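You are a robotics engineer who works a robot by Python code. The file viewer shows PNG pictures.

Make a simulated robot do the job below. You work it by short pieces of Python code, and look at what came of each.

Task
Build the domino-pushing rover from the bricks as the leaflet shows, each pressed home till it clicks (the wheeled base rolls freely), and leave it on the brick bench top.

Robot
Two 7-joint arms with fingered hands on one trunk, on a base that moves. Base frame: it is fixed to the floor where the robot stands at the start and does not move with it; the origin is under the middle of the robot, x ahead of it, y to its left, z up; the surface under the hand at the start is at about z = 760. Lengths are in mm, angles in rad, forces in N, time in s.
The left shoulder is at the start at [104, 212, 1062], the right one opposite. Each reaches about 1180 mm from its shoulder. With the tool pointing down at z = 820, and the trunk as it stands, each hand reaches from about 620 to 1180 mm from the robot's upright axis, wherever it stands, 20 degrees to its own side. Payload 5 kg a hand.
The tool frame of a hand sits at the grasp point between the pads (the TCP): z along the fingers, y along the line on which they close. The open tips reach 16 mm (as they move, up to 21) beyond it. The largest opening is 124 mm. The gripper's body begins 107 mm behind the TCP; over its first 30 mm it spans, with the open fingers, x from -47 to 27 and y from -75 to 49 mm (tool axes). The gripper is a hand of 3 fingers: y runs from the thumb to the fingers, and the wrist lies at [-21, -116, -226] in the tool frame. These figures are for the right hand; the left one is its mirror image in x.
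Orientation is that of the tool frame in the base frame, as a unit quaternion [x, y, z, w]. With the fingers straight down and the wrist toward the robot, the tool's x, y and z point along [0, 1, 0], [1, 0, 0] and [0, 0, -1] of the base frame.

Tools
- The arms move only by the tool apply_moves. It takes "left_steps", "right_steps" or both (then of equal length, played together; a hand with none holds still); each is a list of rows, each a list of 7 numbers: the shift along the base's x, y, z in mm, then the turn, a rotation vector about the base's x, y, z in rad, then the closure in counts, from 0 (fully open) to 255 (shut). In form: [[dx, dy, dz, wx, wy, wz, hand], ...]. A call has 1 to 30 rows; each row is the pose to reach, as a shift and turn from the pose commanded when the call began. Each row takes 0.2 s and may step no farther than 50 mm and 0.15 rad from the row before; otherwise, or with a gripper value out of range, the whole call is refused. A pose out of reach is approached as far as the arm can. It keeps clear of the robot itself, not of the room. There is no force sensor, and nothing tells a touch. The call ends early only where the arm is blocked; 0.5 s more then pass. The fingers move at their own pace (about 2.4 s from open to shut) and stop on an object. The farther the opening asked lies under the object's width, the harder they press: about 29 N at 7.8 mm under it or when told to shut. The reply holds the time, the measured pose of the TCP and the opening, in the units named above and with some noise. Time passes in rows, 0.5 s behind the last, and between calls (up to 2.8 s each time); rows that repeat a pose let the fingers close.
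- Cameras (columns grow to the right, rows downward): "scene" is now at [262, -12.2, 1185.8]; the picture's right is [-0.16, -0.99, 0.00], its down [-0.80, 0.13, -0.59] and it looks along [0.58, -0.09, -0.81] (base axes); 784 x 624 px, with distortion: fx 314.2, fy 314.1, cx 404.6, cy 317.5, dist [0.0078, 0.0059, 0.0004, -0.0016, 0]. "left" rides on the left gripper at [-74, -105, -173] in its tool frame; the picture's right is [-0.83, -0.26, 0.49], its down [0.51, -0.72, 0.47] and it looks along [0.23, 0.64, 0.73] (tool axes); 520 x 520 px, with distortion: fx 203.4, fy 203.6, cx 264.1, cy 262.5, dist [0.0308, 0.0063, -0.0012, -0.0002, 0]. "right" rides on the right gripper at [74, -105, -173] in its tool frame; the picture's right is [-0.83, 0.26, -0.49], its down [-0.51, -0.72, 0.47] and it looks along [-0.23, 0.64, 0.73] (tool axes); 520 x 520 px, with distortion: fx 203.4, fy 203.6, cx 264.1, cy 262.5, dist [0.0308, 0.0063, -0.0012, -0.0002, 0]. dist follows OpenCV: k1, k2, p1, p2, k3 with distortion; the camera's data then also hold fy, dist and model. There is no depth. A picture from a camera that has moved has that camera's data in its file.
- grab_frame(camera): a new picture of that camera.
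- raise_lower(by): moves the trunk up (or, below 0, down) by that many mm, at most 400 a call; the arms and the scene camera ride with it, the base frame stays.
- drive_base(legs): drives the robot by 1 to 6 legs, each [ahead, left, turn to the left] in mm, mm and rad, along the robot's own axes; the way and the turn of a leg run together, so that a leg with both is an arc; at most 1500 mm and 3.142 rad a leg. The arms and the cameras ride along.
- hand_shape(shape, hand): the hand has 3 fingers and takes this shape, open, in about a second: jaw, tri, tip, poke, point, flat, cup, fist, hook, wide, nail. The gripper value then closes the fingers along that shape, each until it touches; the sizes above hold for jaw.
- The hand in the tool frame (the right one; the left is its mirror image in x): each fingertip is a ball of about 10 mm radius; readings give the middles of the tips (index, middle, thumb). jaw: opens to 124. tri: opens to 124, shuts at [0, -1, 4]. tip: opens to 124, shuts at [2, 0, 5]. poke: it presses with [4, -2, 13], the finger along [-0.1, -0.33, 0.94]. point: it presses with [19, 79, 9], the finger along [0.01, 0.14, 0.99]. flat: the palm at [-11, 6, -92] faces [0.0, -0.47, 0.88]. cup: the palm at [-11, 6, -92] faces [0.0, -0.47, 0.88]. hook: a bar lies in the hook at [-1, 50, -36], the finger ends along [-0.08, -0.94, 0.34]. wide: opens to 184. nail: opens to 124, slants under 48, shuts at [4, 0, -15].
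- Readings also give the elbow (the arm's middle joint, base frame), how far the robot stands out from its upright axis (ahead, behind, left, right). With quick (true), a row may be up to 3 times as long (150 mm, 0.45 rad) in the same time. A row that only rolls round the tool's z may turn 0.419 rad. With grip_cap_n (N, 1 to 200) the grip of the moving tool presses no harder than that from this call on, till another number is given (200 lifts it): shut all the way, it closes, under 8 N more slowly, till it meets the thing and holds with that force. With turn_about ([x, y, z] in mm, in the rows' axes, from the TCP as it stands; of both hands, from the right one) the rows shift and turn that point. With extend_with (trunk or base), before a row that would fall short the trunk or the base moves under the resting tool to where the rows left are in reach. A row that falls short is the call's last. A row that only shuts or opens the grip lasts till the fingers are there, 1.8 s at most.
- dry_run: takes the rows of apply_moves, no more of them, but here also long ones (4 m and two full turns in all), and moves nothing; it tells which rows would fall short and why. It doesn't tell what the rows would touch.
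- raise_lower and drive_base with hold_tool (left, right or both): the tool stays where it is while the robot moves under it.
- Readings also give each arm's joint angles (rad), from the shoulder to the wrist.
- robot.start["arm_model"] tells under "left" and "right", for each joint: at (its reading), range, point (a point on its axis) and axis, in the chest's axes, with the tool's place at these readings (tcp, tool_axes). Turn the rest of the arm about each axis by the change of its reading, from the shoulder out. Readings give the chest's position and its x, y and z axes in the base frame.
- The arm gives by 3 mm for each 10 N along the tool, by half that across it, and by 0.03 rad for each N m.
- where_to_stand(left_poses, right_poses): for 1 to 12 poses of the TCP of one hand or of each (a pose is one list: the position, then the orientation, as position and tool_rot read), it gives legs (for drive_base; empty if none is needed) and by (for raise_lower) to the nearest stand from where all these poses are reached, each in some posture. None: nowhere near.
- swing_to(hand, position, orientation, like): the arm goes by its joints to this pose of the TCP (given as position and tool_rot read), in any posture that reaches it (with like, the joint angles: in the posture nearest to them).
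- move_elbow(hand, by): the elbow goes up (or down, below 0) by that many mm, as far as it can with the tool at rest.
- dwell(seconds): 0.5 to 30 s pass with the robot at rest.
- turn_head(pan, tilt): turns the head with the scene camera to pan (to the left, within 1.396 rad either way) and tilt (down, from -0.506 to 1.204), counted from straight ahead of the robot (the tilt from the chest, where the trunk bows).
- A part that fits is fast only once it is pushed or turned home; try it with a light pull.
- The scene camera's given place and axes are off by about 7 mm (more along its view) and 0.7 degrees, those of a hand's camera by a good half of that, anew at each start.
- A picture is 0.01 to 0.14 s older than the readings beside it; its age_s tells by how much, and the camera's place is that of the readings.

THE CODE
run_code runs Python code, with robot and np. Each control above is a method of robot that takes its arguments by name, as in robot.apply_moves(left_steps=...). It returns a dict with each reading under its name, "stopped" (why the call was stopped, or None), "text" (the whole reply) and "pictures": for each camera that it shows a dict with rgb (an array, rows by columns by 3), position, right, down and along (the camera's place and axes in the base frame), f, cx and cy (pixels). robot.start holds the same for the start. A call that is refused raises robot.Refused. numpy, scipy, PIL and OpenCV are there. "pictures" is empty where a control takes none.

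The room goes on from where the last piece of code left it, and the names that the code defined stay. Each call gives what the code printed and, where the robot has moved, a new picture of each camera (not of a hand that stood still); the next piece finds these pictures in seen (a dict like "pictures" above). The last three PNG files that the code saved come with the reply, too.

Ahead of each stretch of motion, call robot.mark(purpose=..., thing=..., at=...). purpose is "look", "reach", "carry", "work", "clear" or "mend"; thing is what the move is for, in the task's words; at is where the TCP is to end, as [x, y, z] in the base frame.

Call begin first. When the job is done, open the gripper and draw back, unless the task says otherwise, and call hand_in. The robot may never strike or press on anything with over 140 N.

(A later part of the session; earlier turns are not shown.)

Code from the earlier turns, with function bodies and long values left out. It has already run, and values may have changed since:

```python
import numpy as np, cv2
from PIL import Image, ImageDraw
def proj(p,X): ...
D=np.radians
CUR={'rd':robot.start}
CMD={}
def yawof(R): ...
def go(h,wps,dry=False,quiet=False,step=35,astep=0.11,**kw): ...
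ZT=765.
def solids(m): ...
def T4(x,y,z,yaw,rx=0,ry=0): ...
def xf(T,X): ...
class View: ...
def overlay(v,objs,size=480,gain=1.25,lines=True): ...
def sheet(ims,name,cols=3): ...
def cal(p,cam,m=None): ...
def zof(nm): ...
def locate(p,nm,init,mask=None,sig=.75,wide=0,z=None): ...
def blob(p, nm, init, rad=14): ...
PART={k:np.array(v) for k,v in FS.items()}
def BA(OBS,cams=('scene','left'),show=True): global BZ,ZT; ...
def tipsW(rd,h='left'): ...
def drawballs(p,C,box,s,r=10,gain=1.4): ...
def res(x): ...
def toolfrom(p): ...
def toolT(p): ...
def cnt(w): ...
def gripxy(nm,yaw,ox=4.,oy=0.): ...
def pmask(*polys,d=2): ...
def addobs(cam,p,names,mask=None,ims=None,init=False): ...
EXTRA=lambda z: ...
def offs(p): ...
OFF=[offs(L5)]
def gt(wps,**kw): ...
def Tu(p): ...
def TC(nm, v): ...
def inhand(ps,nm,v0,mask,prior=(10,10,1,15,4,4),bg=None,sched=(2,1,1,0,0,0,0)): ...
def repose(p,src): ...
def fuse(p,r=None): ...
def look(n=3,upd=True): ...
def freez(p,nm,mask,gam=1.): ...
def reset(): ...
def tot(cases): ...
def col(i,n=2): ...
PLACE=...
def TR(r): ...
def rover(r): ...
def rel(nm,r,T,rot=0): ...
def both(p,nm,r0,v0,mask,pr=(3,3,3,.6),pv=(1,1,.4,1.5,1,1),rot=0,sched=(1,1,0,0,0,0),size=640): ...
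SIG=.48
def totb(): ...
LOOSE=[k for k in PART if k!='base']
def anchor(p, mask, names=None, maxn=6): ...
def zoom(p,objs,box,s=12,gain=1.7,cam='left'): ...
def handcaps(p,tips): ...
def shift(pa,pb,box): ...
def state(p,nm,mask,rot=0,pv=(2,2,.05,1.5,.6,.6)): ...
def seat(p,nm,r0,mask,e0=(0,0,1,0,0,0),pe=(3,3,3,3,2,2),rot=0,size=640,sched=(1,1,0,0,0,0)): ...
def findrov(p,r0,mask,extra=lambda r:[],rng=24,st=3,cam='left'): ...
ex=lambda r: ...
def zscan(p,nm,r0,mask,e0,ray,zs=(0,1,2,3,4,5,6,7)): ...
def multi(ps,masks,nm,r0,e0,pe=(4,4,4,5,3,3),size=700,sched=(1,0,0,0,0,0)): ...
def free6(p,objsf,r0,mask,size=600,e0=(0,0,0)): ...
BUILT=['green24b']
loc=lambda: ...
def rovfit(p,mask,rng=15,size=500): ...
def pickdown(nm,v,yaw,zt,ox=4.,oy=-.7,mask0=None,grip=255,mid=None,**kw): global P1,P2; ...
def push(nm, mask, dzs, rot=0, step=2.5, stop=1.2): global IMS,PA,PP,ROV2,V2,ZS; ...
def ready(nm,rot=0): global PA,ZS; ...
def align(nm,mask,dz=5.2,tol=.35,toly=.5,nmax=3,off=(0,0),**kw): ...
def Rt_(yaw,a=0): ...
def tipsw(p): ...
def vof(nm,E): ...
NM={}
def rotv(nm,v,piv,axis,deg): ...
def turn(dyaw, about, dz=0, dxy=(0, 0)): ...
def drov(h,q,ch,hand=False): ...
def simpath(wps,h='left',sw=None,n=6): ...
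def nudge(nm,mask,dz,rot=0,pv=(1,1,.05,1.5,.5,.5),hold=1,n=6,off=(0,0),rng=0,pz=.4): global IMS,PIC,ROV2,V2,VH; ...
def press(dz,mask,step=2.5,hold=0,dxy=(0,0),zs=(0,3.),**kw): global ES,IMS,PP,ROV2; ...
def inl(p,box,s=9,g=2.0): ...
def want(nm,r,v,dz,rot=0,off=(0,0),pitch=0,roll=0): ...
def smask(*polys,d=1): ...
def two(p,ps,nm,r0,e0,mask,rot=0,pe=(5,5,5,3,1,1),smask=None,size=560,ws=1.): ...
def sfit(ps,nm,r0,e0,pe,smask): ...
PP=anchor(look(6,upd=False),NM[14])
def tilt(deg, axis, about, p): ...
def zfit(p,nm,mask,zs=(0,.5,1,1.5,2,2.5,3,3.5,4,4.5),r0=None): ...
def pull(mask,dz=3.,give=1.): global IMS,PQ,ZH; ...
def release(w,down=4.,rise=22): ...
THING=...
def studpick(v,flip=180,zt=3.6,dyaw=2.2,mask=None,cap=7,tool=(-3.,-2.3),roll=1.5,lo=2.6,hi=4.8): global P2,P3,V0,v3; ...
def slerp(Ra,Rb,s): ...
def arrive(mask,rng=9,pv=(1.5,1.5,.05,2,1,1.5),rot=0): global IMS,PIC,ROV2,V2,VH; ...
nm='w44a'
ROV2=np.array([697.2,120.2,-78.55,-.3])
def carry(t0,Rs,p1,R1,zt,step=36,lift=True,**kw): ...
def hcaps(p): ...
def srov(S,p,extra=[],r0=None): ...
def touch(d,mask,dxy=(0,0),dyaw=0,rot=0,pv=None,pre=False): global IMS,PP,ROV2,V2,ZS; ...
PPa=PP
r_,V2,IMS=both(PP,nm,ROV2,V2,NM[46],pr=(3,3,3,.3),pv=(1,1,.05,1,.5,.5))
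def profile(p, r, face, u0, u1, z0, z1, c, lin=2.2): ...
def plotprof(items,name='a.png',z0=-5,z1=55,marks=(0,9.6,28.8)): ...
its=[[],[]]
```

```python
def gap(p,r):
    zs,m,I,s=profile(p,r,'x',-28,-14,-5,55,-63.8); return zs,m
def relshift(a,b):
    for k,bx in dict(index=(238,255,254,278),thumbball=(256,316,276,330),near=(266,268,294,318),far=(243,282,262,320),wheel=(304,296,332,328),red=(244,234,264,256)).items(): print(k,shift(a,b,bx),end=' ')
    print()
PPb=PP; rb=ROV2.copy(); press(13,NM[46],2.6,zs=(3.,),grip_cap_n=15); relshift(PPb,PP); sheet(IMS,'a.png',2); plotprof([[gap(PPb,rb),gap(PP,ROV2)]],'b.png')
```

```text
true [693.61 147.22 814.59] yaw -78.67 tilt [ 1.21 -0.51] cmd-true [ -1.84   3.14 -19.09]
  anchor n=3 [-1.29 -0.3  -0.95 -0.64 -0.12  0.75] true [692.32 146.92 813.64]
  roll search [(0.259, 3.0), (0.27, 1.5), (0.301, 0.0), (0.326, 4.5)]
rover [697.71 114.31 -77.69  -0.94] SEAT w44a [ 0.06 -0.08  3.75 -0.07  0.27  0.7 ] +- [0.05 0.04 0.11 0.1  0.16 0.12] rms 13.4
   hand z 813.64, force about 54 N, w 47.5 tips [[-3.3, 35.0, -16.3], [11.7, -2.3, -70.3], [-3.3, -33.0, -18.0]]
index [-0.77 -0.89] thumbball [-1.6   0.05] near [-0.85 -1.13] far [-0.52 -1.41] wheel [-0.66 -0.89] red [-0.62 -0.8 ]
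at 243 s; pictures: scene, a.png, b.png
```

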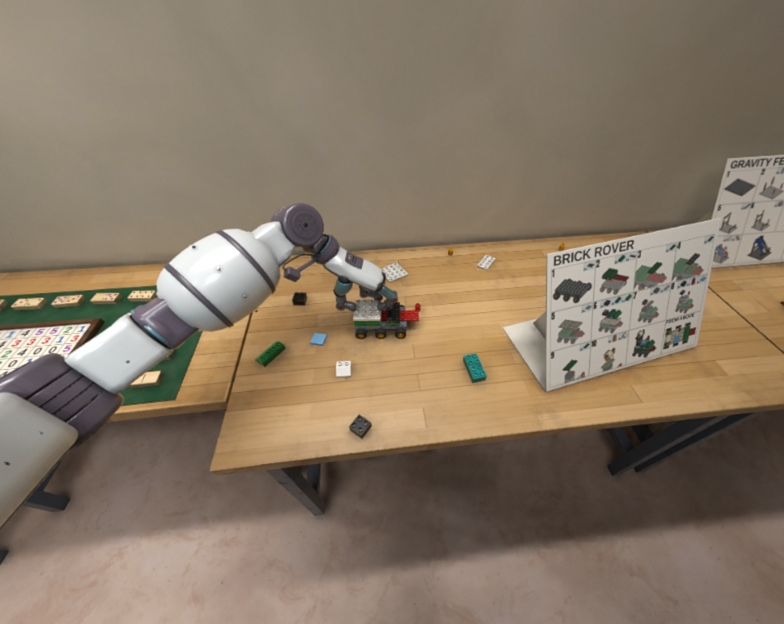

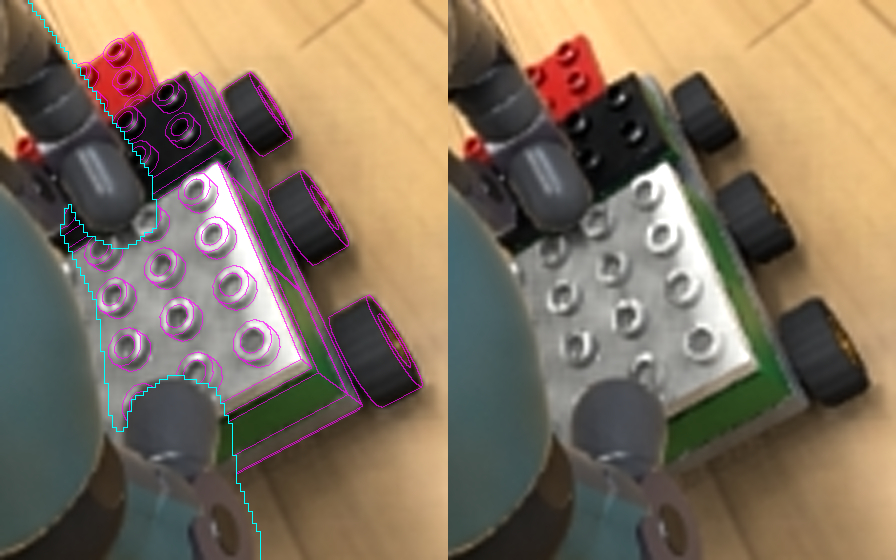

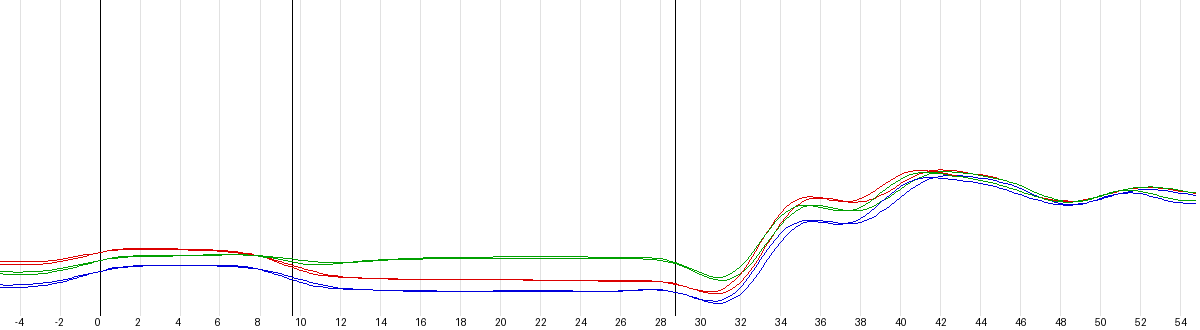

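```python
PPb=PP; rb=ROV2.copy(); press(12,NM[46],2.4,hold=1,zs=(0,3.),grip_cap_n=22); relshift(PPb,PP); sheet(IMS,'a.png',2); plotprof([[gap(PPb,rb),gap(PP,ROV2)]],'b.png')
```

```text
true [693.42 147.35 810.  ] yaw -78.50 tilt [ 1.41 -0.73] cmd-true [ -1.66   3.01 -26.5 ]
  anchor n=3 [-0.99 -0.28 -0.69 -0.78 -0.13  0.21] true [692.43 147.07 809.31]
  roll search [(0.248, -1.5), (0.277, -3.0), (0.297, 0.0), (0.331, -4.5)]
rover [697.67 114.33 -77.66  -0.54] SEAT w44a [ 0.01 -0.01  0.2  -0.12  0.39 -0.06] +- [0.05 0.04 0.11 0.1  0.17 0.13] rms 13.3
rover [697.62 114.46 -77.66  -0.43] SEAT w44a [ 0.   -0.01  0.35  0.04  0.55  0.04] +- [0.05 0.04 0.11 0.11 0.17 0.12] rms 13.3
   hand z 809.31, force about 79 N, w 48.1 tips [[-3.7, 36.0, -17.1], [11.7, -2.3, -70.3], [-3.3, -33.0, -18.0]]
index [-0.55 -0.7 ] thumbball [-0.44 -0.16] near [-0.35 -0.56] far [-0.26 -0.61] wheel [-1.31 -1.7 ] red [-1.36 -2.03]
at 245 s; pictures: scene, left, a.png, b.png
```

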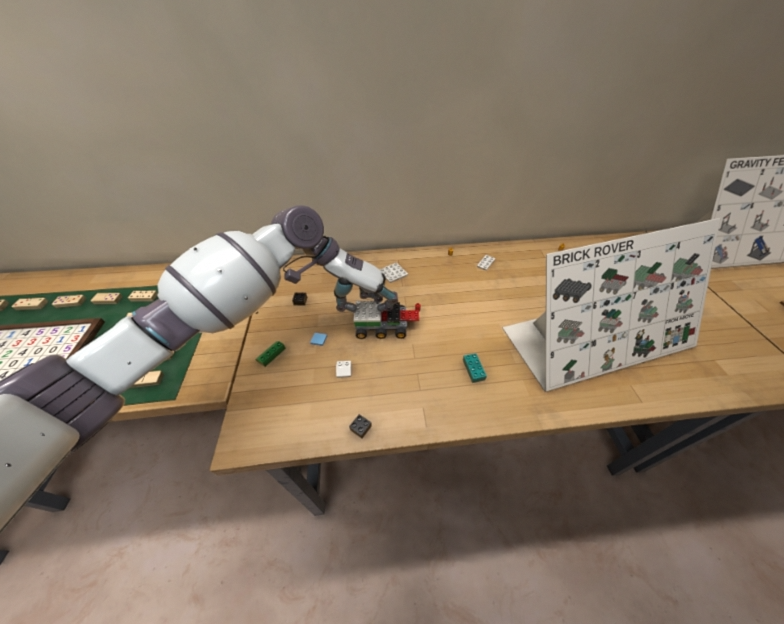

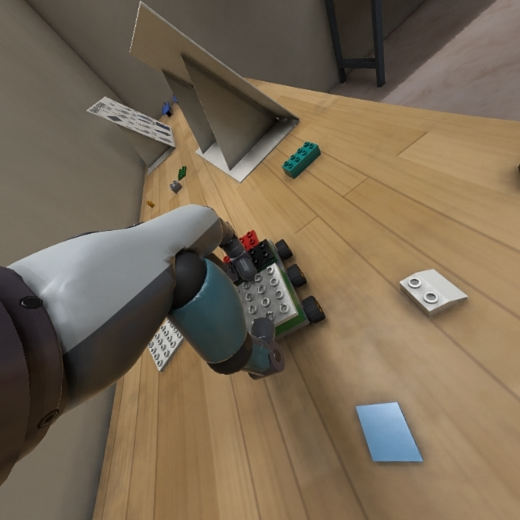

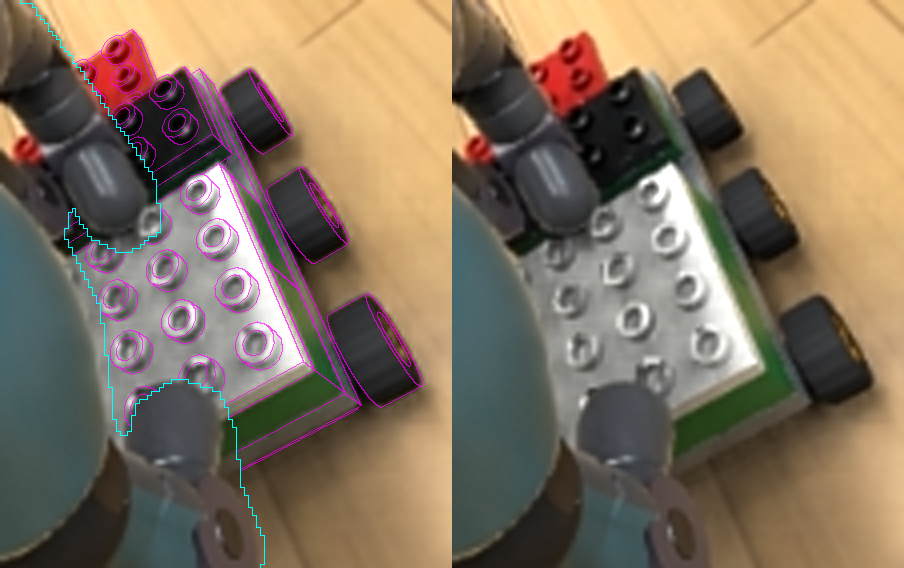

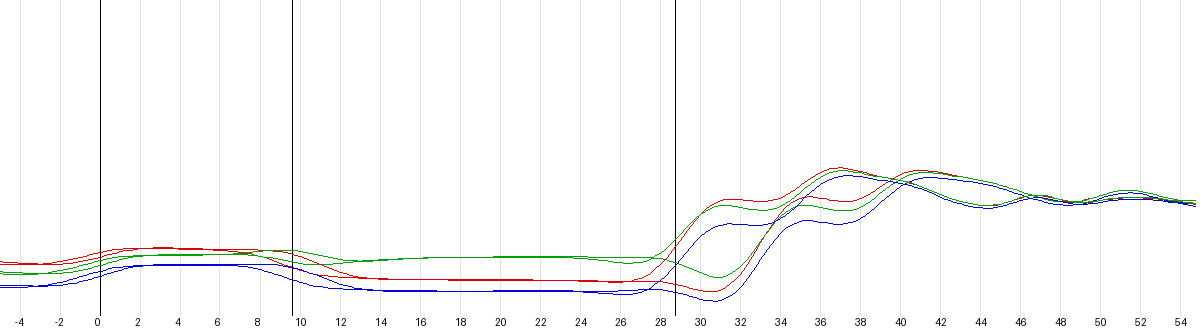

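```python
BUILT.append(nm)
def pull(mask,dz=3.,give=1.,**kw):
    global PQ,IMS,ZH
    ZH=toolfrom(PP)[0][2]+give; p0,R0=CMD['left']
    go('left',[(np.r_[p0[:2],ZH+dz-.9],None,None,7)],quiet=True,**kw); PQ=anchor(look(5,upd=False),mask)
    r0=findrov(PQ,ROV2,mask,rng=6,st=1.5)
    x,IMS=free6(PQ,loc(),r0,mask,e0=(1,0,0)); print('   hand rose %.1f over its seat height; part rose %.1f'%(toolfrom(PQ)[0][2]-ZH,x[3]-D(x[5])*PLACE[nm][0]+D(x[4])*PLACE[nm][1])); return x
x=pull(NM[46],dz=3.2,give=4.2,grip_cap_n=10); sheet(IMS,'a.png',1); plotprof([[gap(PP,ROV2),gap(PQ,np.r_[x[:3],x[3]+D(x[5])*64])]],'b.png')
```

```text
true [693.49 150.06 819.16] yaw -78.60 tilt [0.79 0.15] cmd-true [-1.72  0.3  -3.35]
  anchor n=3 [-1.36 -0.56 -1.15 -0.58 -0.17  0.1 ] true [692.13 149.5  818.01]
  roll search [(0.335, -1.5), (0.335, -3.0), (0.359, 0.0), (0.362, -4.5)]
rover x,y,yaw,dz,roll,pitch [697.41 117.97 -77.55   2.81  -0.51   1.77] rms 12.7
   hand rose 4.5 over its seat height; part rose 3.8
at 246 s; pictures: scene, right, left, a.png, b.png
```

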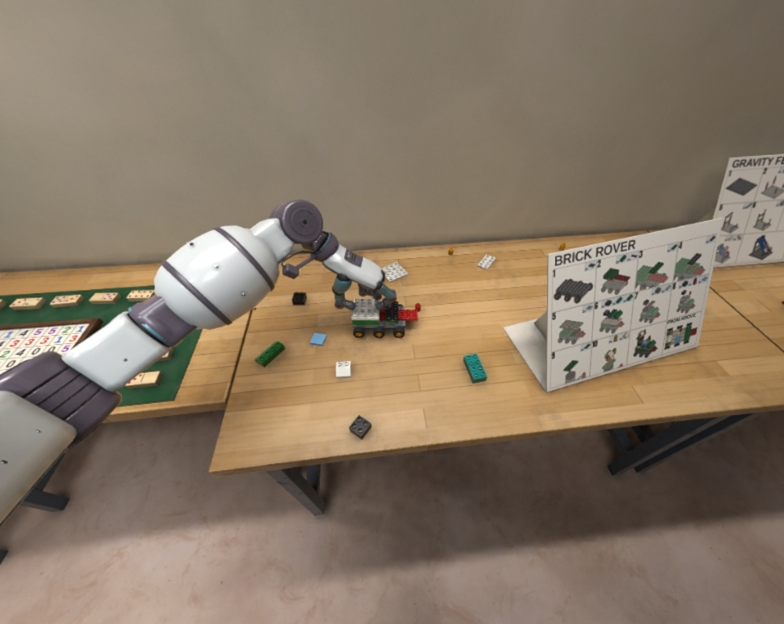

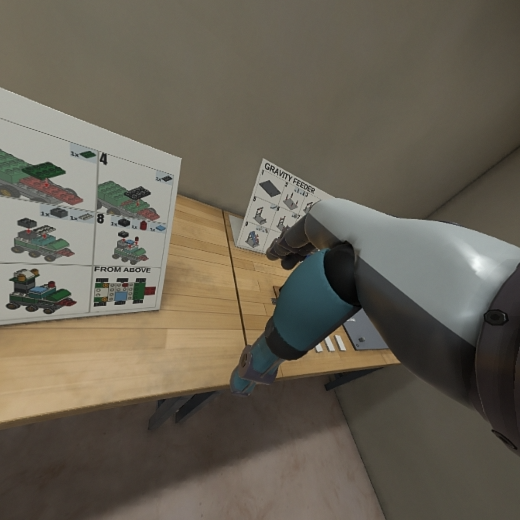

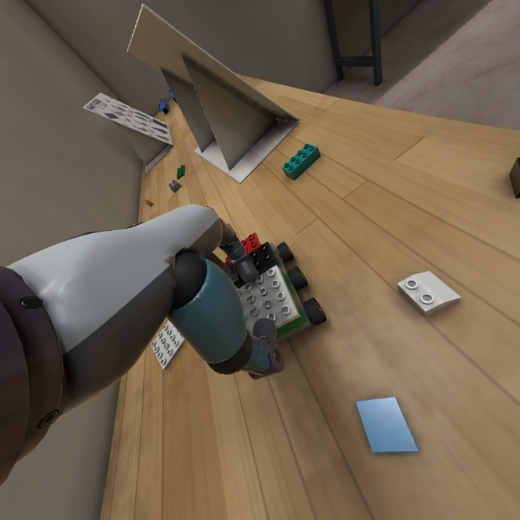

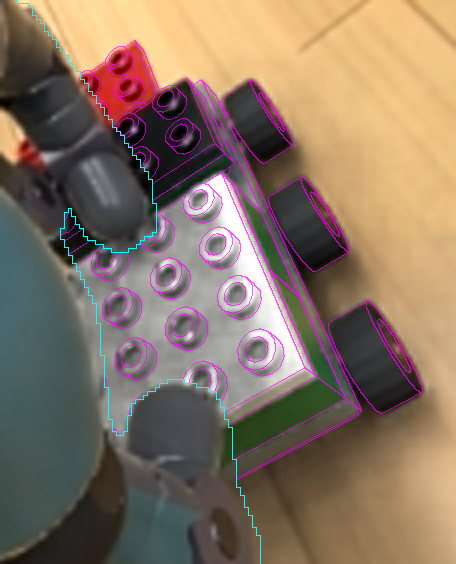

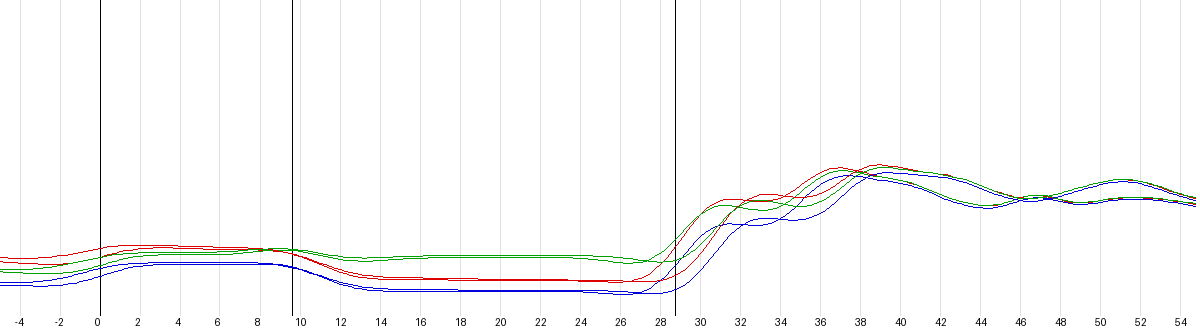

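```python
p0,R0=CMD['left']; t0=toolfrom(PQ)[0]; robot.mark(purpose='clear',thing=THING[nm],at=[float(x) for x in t0+[0,0,15]])
go('left',[(p0+[0,0,-4.2],None,None,2.2),(p0+[0,0,-2],None,cnt(52)),(None,None,None)],quiet=True)
nm='w44b'; LOOSE.remove(nm); c=PART[nm][:2]; R=Rt_(PART[nm][2]-90-.5,1.3); xy=c-(R@np.array([-2.,-.7,-2]))[:2]
robot.mark(purpose='reach',thing=THING[nm],at=[float(xy[0]),float(xy[1]),float(ZT+3.6)])
OFF[0]=(np.array([-.5,0.,-1.]),np.eye(3))
r=gt([(np.r_[t0[:2],832],None,None,8),(np.r_[t0[:2]*.85+xy*.15,843],Rt_(-73,1),None,25),(np.r_[t0[:2]*.5+xy*.5,832],Rt_(-60,1),None,40),(np.r_[t0[:2]*.08+xy*.92,796],R,None,36),(np.r_[xy,ZT+16],R,None,14)])
P1=anchor(look(5),NM[50]); OFF[0]=offs(P1)
v,sd,vw,ob=locate(cal(P1,'left'),nm,PART[nm],mask=NM[50],sig=SIG); print(v,sd,PART[nm]); Tp=T4(v[0],v[1],ZT,D(v[2]-90)); print(xf(np.linalg.inv(Tp),tipsw(P1)))
r_,ims=rovfit(P1,NM[50],rng=6); sheet([overlay(vw,ob,gain=1)]+ims,'a.png',2)
```

```text
left t 250.8 pos [904.5 129.2 774.4] err [-0.52 -0.6   0.52] yaw -45.6 rerr(deg) [ 0.08 -0.05  0.06] w 52.2 q [ 1.35  0.43 -0.7   1.01  1.14 -1.06 -0.6 ] elb [400.3, 329.8, 996.9] tips [[-2.0, 36.2, -10.7], [11.8, -4.4, -56.3], [-3.4, -37.3, -13.3]]
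  true [905.01 129.07 774.72] yaw -45.67 tilt [ 0.95 -0.83] cmd-true [ 0.01  0.73 -0.85]
  anchor n=1 [-0.03  0.   -0.04  0.03  0.01 -0.02] true [904.98 129.07 774.68]
[903.74 128.63  44.87] [0.03 0.03 0.08] [903.57 128.94  44.85]
[[ 36.5   -1.17  27.3 ]
 [-37.05  -1.88  28.28]]
  roll search [(0.301, 0.0), (0.31, -3.0), (0.42, -6.0), (0.517, 3.0)]
rover [698.27 116.06 -78.12   0.68] rms 11.4
at 251 s; pictures: scene, left, a.png
```

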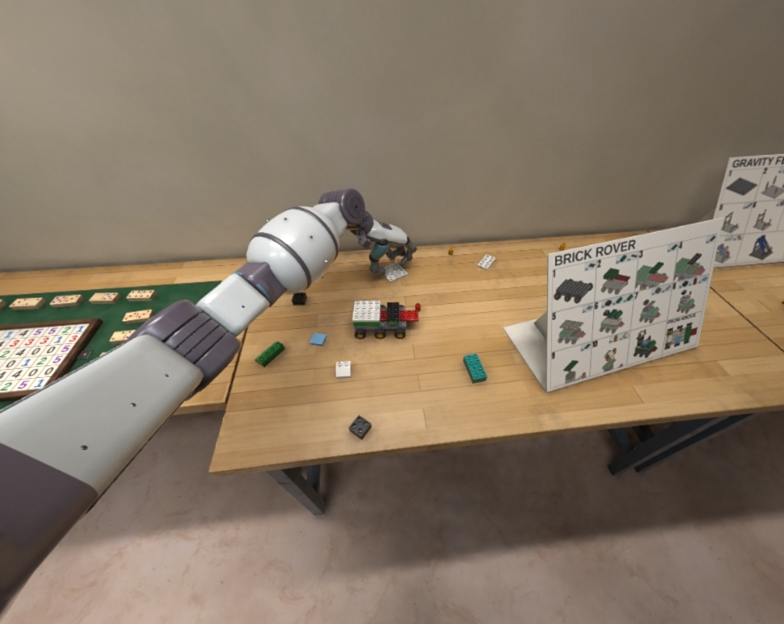

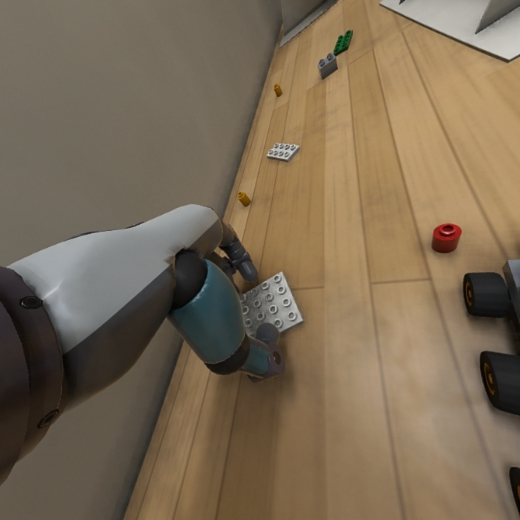

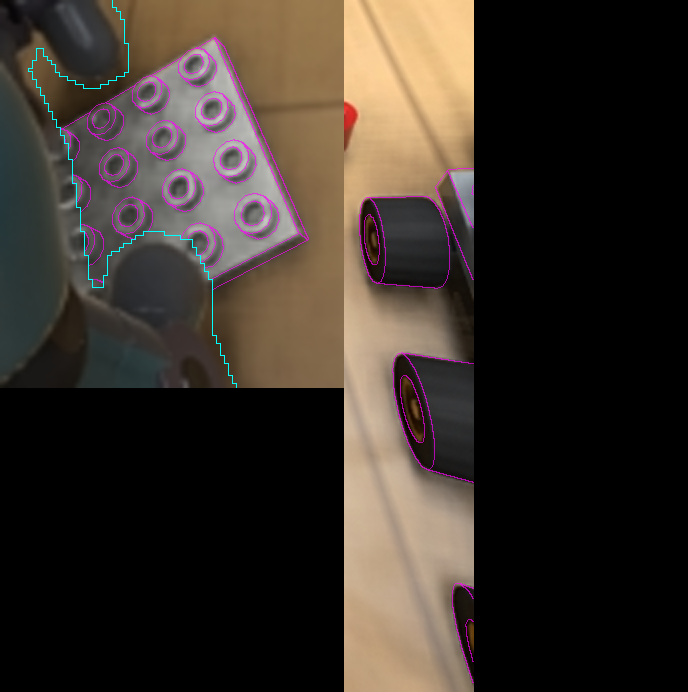

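```python
ROV2=np.r_[r_[:3],-.2]
R=Rt_(v[2]-90-.7,1.3); xy=v[:2]-(R@np.array([-1.6,-.5,-2]))[:2]
gt([(np.r_[xy,ZT+9.5],R,None,7),(np.r_[xy,ZT+4.2],R,None,3)]); P2=anchor(look(4,upd=False),NM[50])
v2,sd,vw,ob=locate(cal(P2,'left'),nm,v,mask=NM[50],sig=SIG); Tp=T4(v2[0],v2[1],ZT,D(v2[2]-90)); T_=xf(np.linalg.inv(Tp),tipsw(P2)); print(v2,T_)
if 16.5<T_[:,2].mean()<19.3 and abs(T_[:,0].mean())<1.8:
    p0,R0=CMD['left']; go('left',[(p0+[0,0,-1.3],None,255),(p0+[0,0,-2.6],None,None),(None,None,None)],grip_cap_n=8); P3=anchor(look(5,upd=False),NM[46])
    v3,sd,vw,ob=locate(cal(P3,'left'),nm,v2,mask=NM[46],sig=SIG); Tp=T4(v3[0],v3[1],ZT,D(v3[2]-180)); print(v3,xf(np.linalg.inv(Tp),tipsw(P3)))
    V0=vof(nm,np.linalg.inv(Tu(P3))@Tp); print('V0',V0)
    p1,R1=want(nm,ROV2,V0,10); print(p1,yawof(R1)); robot.mark(purpose='carry',thing=THING[nm],at=[float(x) for x in p1-[0,0,10]])
    p0,R0=CMD['left']; r=go('left',[(p0+[0,0,17],None,None,8.5)]); P4=anchor(look(5),NM[46]); OFF[0]=offs(P4)
    VH,ims=inhand([P4],nm,V0,NM[46],prior=(3,3,.5,4,4,4)); sheet(ims+[overlay(vw,ob,420,1)],'a.png',2)
```

```text
left t 251.7 pos [904.9 129.2 765. ] err [-0.41 -0.89  2.73] yaw -45.6 rerr(deg) [ 0.29 -0.06  0.22] w 52.0 q [ 1.35  0.43 -0.7   0.99  1.14 -1.04 -0.62] elb [407.1, 326.6, 994.0] tips [[-2.0, 36.2, -10.7], [11.8, -4.4, -56.3], [-3.4, -37.3, -13.3]]
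  true [905.25 129.68 765.43] yaw -45.63 tilt [ 0.94 -0.73] cmd-true [ 0.06  0.41 -3.16]
  anchor n=1 [ 0.31  0.09  0.26 -0.21 -0.08  0.28] true [905.57 129.77 765.69]
[903.37 128.87  44.75] [[ 36.87  -0.07  18.26]
 [-36.68  -1.01  19.33]]
left t 252.8 pos [905.8 128.  761.8] err [ 0.49 -2.09  2.13] yaw -45.7 rerr(deg) [ 0.23 -0.21  0.11] w 49.6 q [ 1.34  0.42 -0.7   0.98  1.14 -1.04 -0.62] elb [403.7, 325.5, 996.2] tips [[-2.7, 33.1, -12.5], [11.7, -4.3, -61.5], [-2.9, -33.7, -15.7]]
  true [905.63 128.87 762.15] yaw -45.65 tilt [ 1.02 -0.75] cmd-true [-0.32  1.22 -2.48]
  anchor n=1 [ 0.37  0.05  0.42 -0.33 -0.12  0.31] true [906.01 128.92 762.57]
[904.65 127.97  45.3 ] [[  1.64  33.07  16.91]
 [  0.77 -33.78  18.64]]
V0 [ -0.28  -1.64  -3.68 -89.07  -0.19   1.27]
[704.81  86.41 823.99] 10.94722552878904
left t 253.7 pos [907.5 130.4 778. ] err [2.19 0.31 1.33] yaw -45.7 rerr(deg) [ 0.23 -0.21  0.11] w 49.8 q [ 1.36  0.44 -0.71  1.01  1.15 -1.05 -0.6 ] elb [404.1, 330.7, 999.0] tips [[-3.2, 33.1, -13.3], [11.6, -3.5, -70.7], [-2.5, -34.0, -15.5]]
  true [906.91 130.57 778.  ] yaw -45.68 tilt [ 1.04 -0.78] cmd-true [-1.61 -0.48 -1.34]
  anchor n=1 [-0.1  -0.12  0.07 -0.07 -0.02 -0.12] true [906.82 130.44 778.08]
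inhand w44b [ -0.43  -1.7   -3.44 -89.57  -0.53   0.78] +- [0.12 0.08 0.17 0.1  0.25 0.16] rms [13.2]
at 254 s; pictures: scene, left, a.png
```

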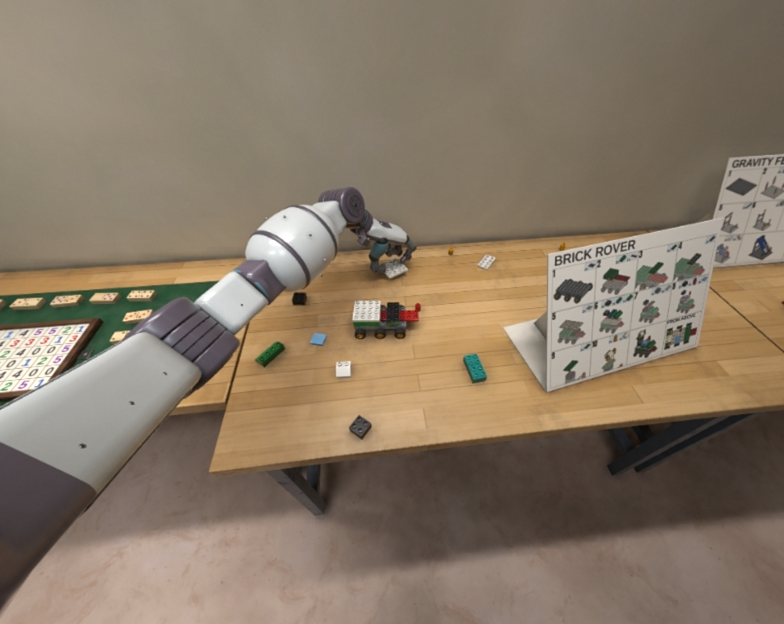

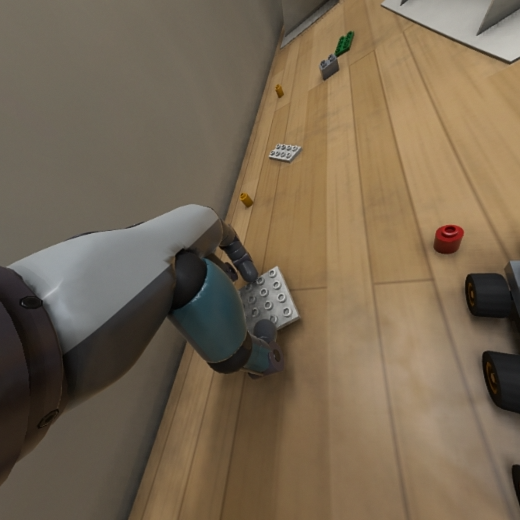

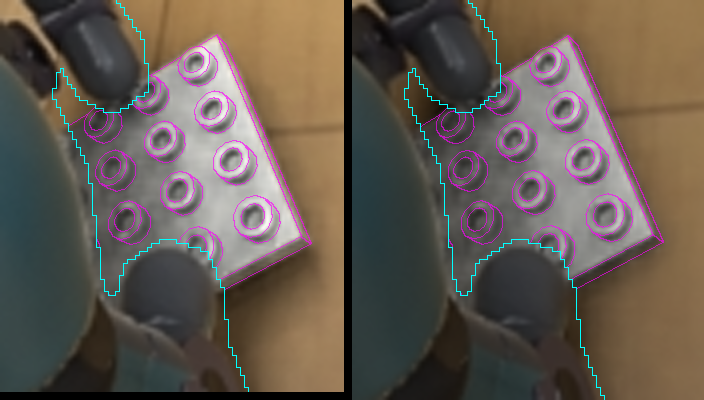

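```python
VH[2]=-3.7; VH[:2]+=(.15,.1); p1,R1=want(nm,ROV2,VH,10.5,off=(1.5,0)); t0,Rs=toolfrom(P4); OFF[0]=(np.array([-.2,1.,-1.4]),OFF[0][1])
carry(t0,Rs,p1,R1,836,lift=False); arrive(NM[46])
```

```text
left t 256.9 pos [704.2  85.5 824.5] err [-0.72 -0.4   1.39] yaw 11.4 rerr(deg) [-0.02 -0.29  0.12] w 49.8 q [ 1.02  0.56 -0.71  1.92  0.26 -1.57  0.95] elb [286.1, 381.6, 915.7] tips [[-3.2, 33.1, -13.3], [12.0, -2.0, -71.3], [-2.5, -34.0, -15.5]]
  true [704.37  86.25 823.77] yaw 11.46 tilt [0.74 0.46] cmd-true [ 0.55 -0.35 -0.66]
  anchor n=2 [-0.31 -0.02  0.3  -0.32 -0.32  0.51] true [704.06  86.23 824.06]
  roll search [(0.206, 0.0), (0.268, -3.0), (0.29, 3.0), (0.322, -6.0)]
rover [697.09 115.99 -78.13  -0.25] +- [0.04 0.05 0.03 0.08] hand [ -0.31  -1.68  -3.7  -89.8   -0.8    1.01] +- [0.05 0.04 0.05 0.08 0.18 0.13] rms 12.0
  REL(x,y,z,yaw,rx,ry) [ 0.26  0.37 10.11 -0.18 -0.18 -0.52]
at 257 s; pictures: scene, left, a.png
```

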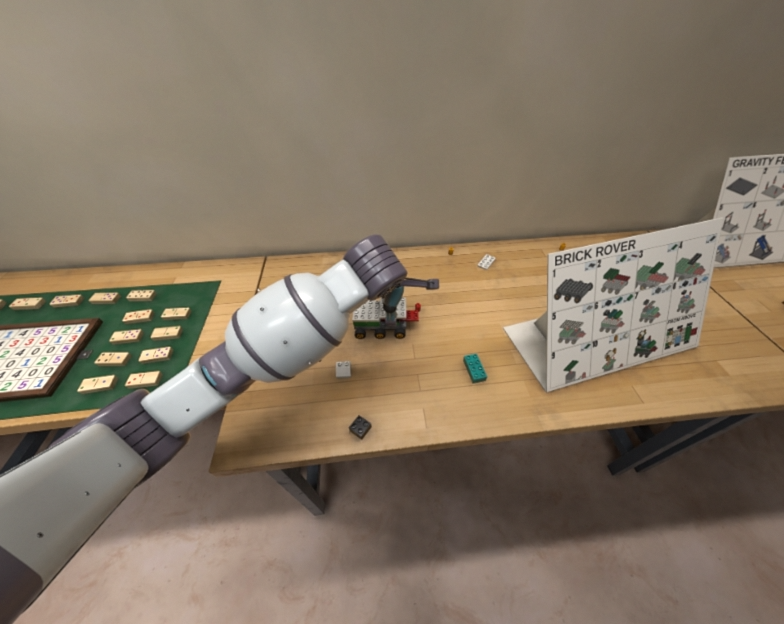

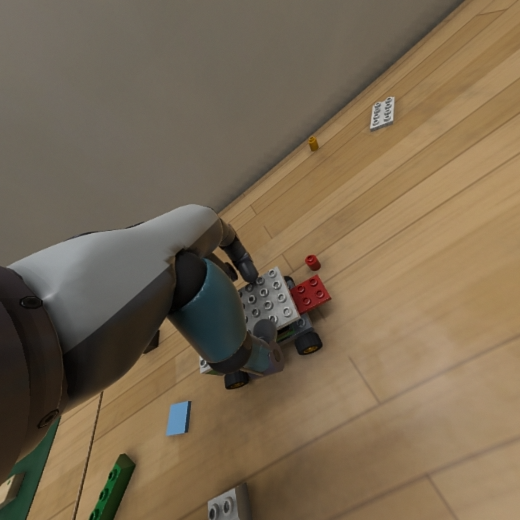

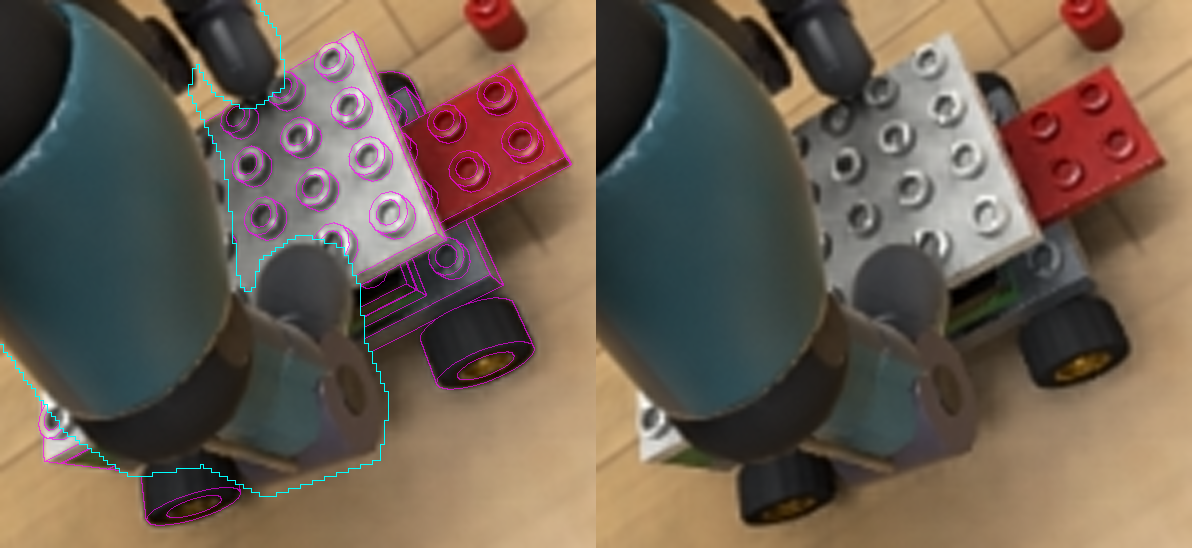

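```python
VH=.7*V2+.3*VH
e=nudge(nm,NM[46],5.7,hold=0,pv=(1,1,.05,1,.5,.5),pz=.3,off=(.5,0)); print(e); sheet(IMS,'a.png',2)
```

```text
true [704.19  85.59 820.6 ] yaw 11.40 tilt [0.72 1.03] cmd-true [ 0.4  -0.05 -1.89]
  anchor n=2 [-0.32 -0.12 -0.18 -0.43 -0.3   0.8 ] true [703.87  85.47 820.42]
rover [697.09 115.95 -78.14  -0.34] +- [0.04 0.06 0.03 0.09] hand [ -0.43  -1.68  -3.71 -88.98  -0.62   0.97] +- [0.05 0.04 0.05 0.08 0.16 0.13] rms 11.3
  REL(x,y,z,yaw,rx,ry) [ 0.88 -0.07  6.53  0.61 -0.05  0.21]
[ 0.88 -0.03  6.53  0.42 -0.04  0.19]
at 258 s; pictures: scene, left, a.png
```

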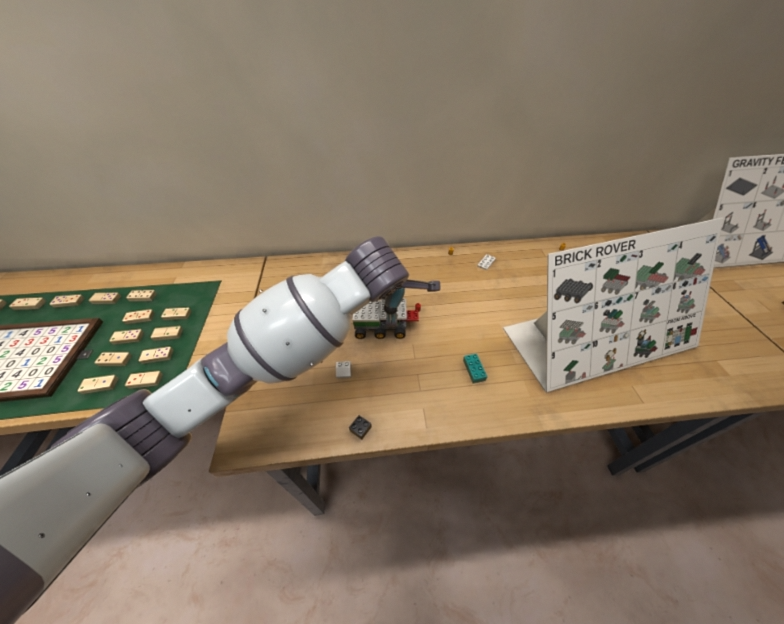

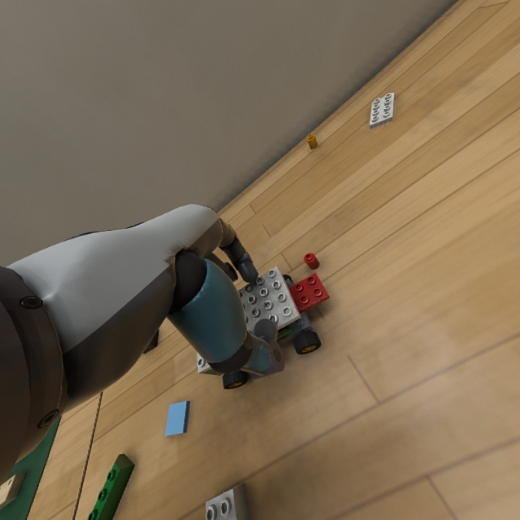

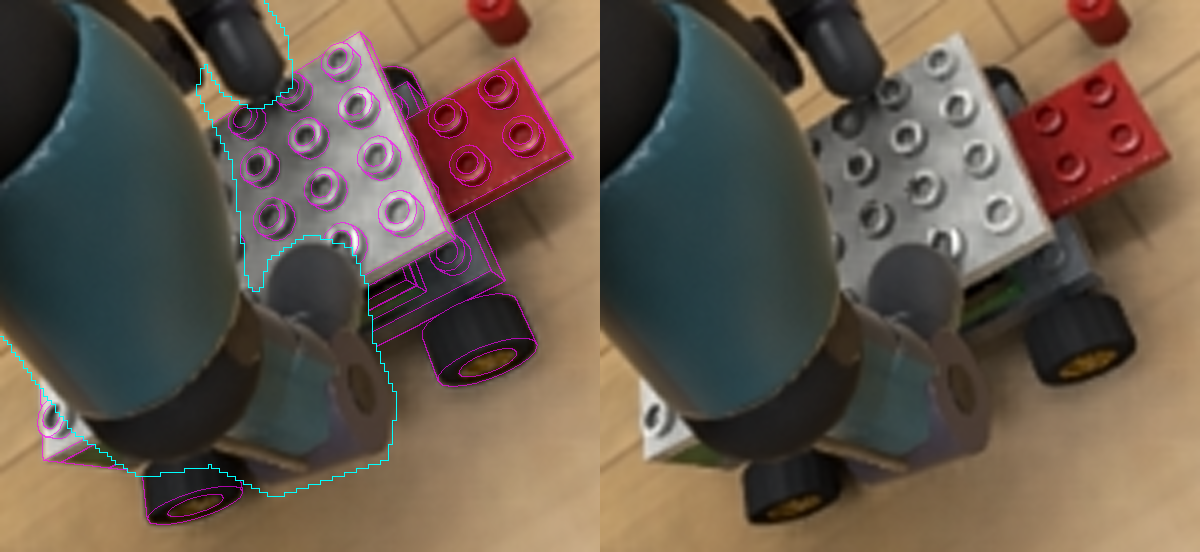

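```python
VH=V2.copy()
pa,Ra=turn(-.55,xf(TR(ROV2),PLACE[nm]),-1.3,(-.2,0)); pb,Rb=turn(-.55,xf(TR(ROV2),PLACE[nm]),-1.5,(-.95,0))
robot.mark(purpose='work',thing=THING[nm],at=[float(pb[0]),float(pb[1]),814.])
go('left',[(pa,Ra,None),(pb,Rb,None),(None,None,None),(pb+[0,0,-2.2],None,None),(pb+[0,0,-4.5],None,None)],quiet=True)
def status(mask,pv=(1,1,.05,1,.5,.5),rot=0,zs=(3.,4.5)):
    global PP,ROV2,V2,IMS
    PP=anchor(look(6,upd=False),mask); ROV2,V2,IMS=both(PP,nm,ROV2,VH,mask,pr=(3,3,3,.3),pv=pv,rot=rot); sheet(IMS,'a.png',2)
    print('   force about %.0f N, w %.1f'%((toolfrom(fuse(PP))[0][2]-CMD['left'][0][2]-2)/.3,CUR['rd']['left_width']))
    for z in zs: seat(PP,nm,ROV2,mask,e0=(0,0,z,0,0,0),pe=(3,3,.02,3,.1,.1),sched=(1,0,0,0,0,0),rot=rot)
status(NM[46])
```

```text
true [704.64  85.32 818.48] yaw 10.90 tilt [0.98 0.86] cmd-true [-0.23  1.14 -5.77]
  anchor n=2 [-0.61  0.28  0.06  0.01  0.04  0.65] true [704.03  85.61 818.55]
rover [697.16 115.89 -78.14  -0.24] +- [0.04 0.06 0.02 0.08] hand [ -0.07  -1.67  -3.7  -88.88  -1.84   1.09] +- [0.05 0.04 0.05 0.08 0.15 0.12] rms 11.0
  REL(x,y,z,yaw,rx,ry) [ 0.78  0.41  4.58  0.19  0.02 -1.18]
   force about 13 N, w 49.6
rover [697.12 115.76 -78.16  -0.06] SEAT w44b [-0.04  1.45  3.    0.36  0.15 -0.18] +- [0.05 0.05 0.02 0.08 0.08 0.09] rms 11.2
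rover [697.15 115.85 -78.15  -0.23] SEAT w44b [ 0.51  0.52  4.5   0.48 -0.01 -0.24] +- [0.05 0.05 0.02 0.08 0.08 0.09] rms 11.1
at 259 s; pictures: scene, a.png
```

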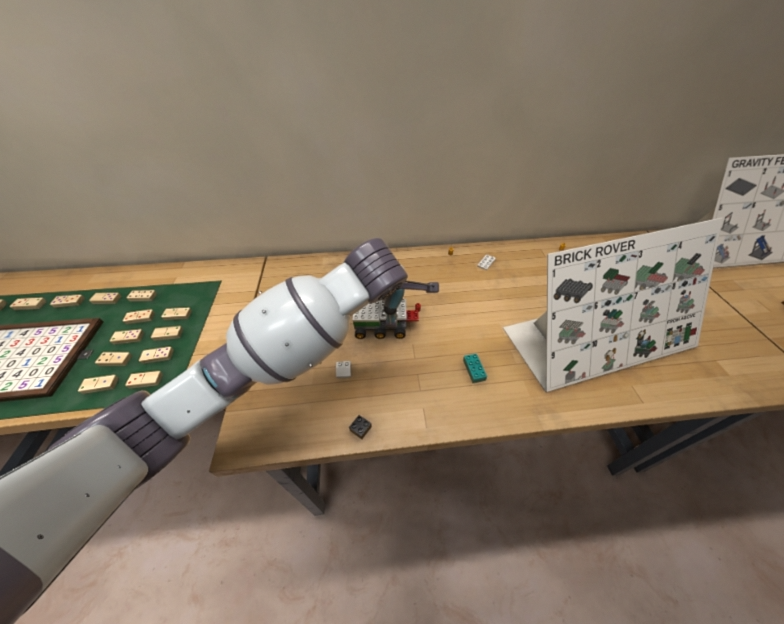

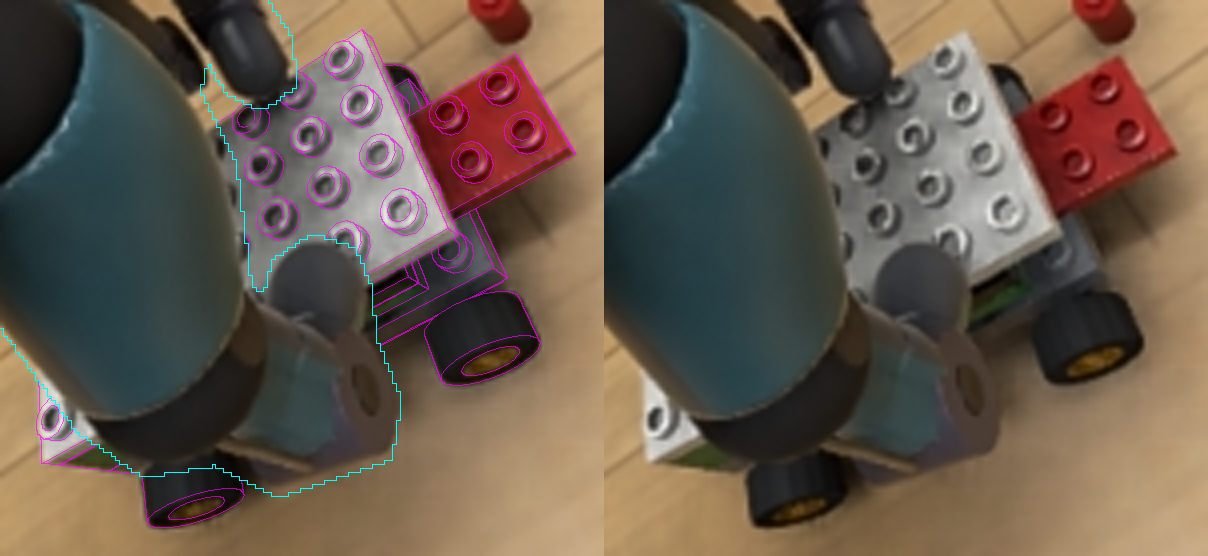

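```python
PIC=PP
pa,Ra=turn(-.2,xf(TR(ROV2),PLACE[nm]),5.4,(0,0)); pb,Rb=turn(-.2,xf(TR(ROV2),PLACE[nm]),5.4,(-1.3,-.6))
go('left',[(pa,Ra,None,2.8),(None,None,None),(pb,Rb,None)],quiet=True); VH[4]=-1.8
status(NM[46],zs=())
```

```text
true [704.    87.47 819.22] yaw 10.93 tilt [0.69 0.97] cmd-true [-0.45  0.15 -1.11]
  anchor n=2 [-0.34  0.06 -0.21 -0.19 -0.09  0.7 ] true [703.67  87.53 819.  ]
rover [696.79 117.83 -78.12  -0.28] +- [0.04 0.06 0.02 0.08] hand [ -0.34  -1.86  -3.69 -88.89  -2.12   1.09] +- [0.05 0.04 0.04 0.08 0.15 0.13] rms 11.2
  REL(x,y,z,yaw,rx,ry) [ 0.98  0.12  5.07  0.2  -0.24 -1.31]
   force about -3 N, w 49.5
at 260 s; pictures: scene, a.png
```

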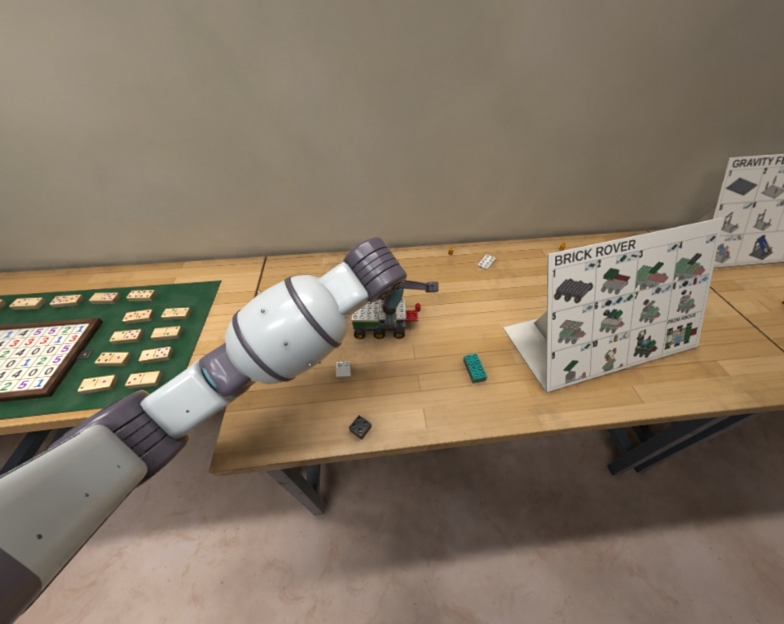

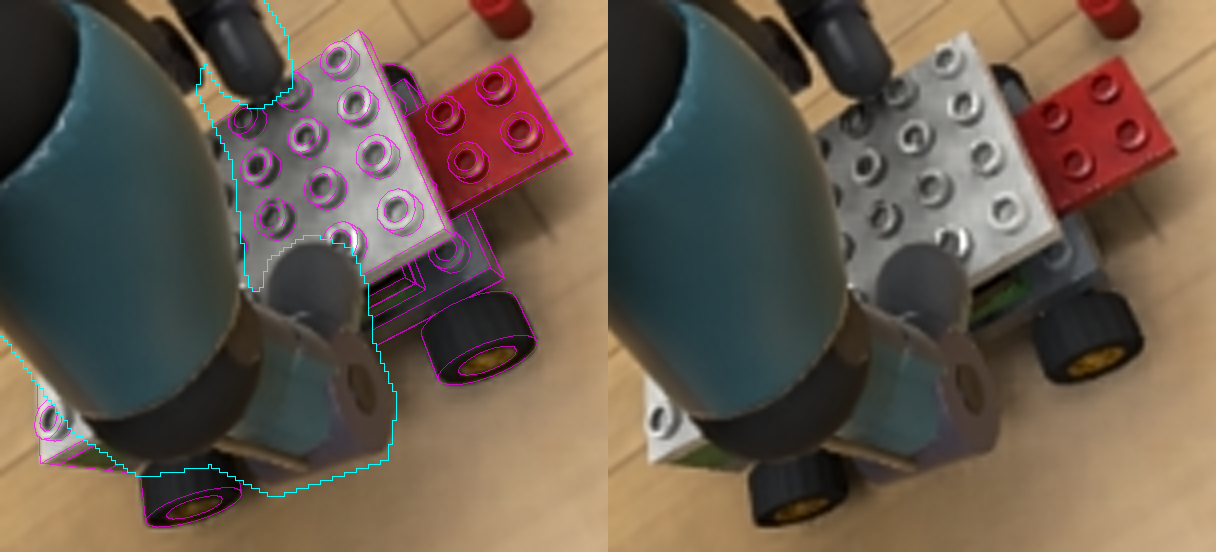

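```python
PIC=PP; VH=V2.copy()
pa,Ra=turn(0,xf(TR(ROV2),PLACE[nm]),1.1,(0,0)); pb,Rb=turn(0,xf(TR(ROV2),PLACE[nm]),1.1,(-1.4,-.2))
go('left',[(pa,Ra,None),(None,None,None),(pb,Rb,None)],quiet=True)
status(NM[46],zs=())
```

```text
true [704.4   87.81 819.93] yaw 10.87 tilt [0.68 0.93] cmd-true [-1.33  1.13 -0.72]
  anchor n=2 [-0.76  0.6  -0.12  0.09  0.13  1.19] true [703.64  88.41 819.81]
rover [696.88 117.8  -78.14  -0.17] +- [0.04 0.06 0.02 0.08] hand [ -0.35  -1.85  -3.69 -88.9   -2.11   1.14] +- [0.05 0.04 0.05 0.07 0.15 0.13] rms 11.2
  REL(x,y,z,yaw,rx,ry) [ 0.06  0.18  5.77  0.17 -0.33 -1.31]
   force about -4 N, w 49.5
at 261 s; pictures: scene, a.png
```

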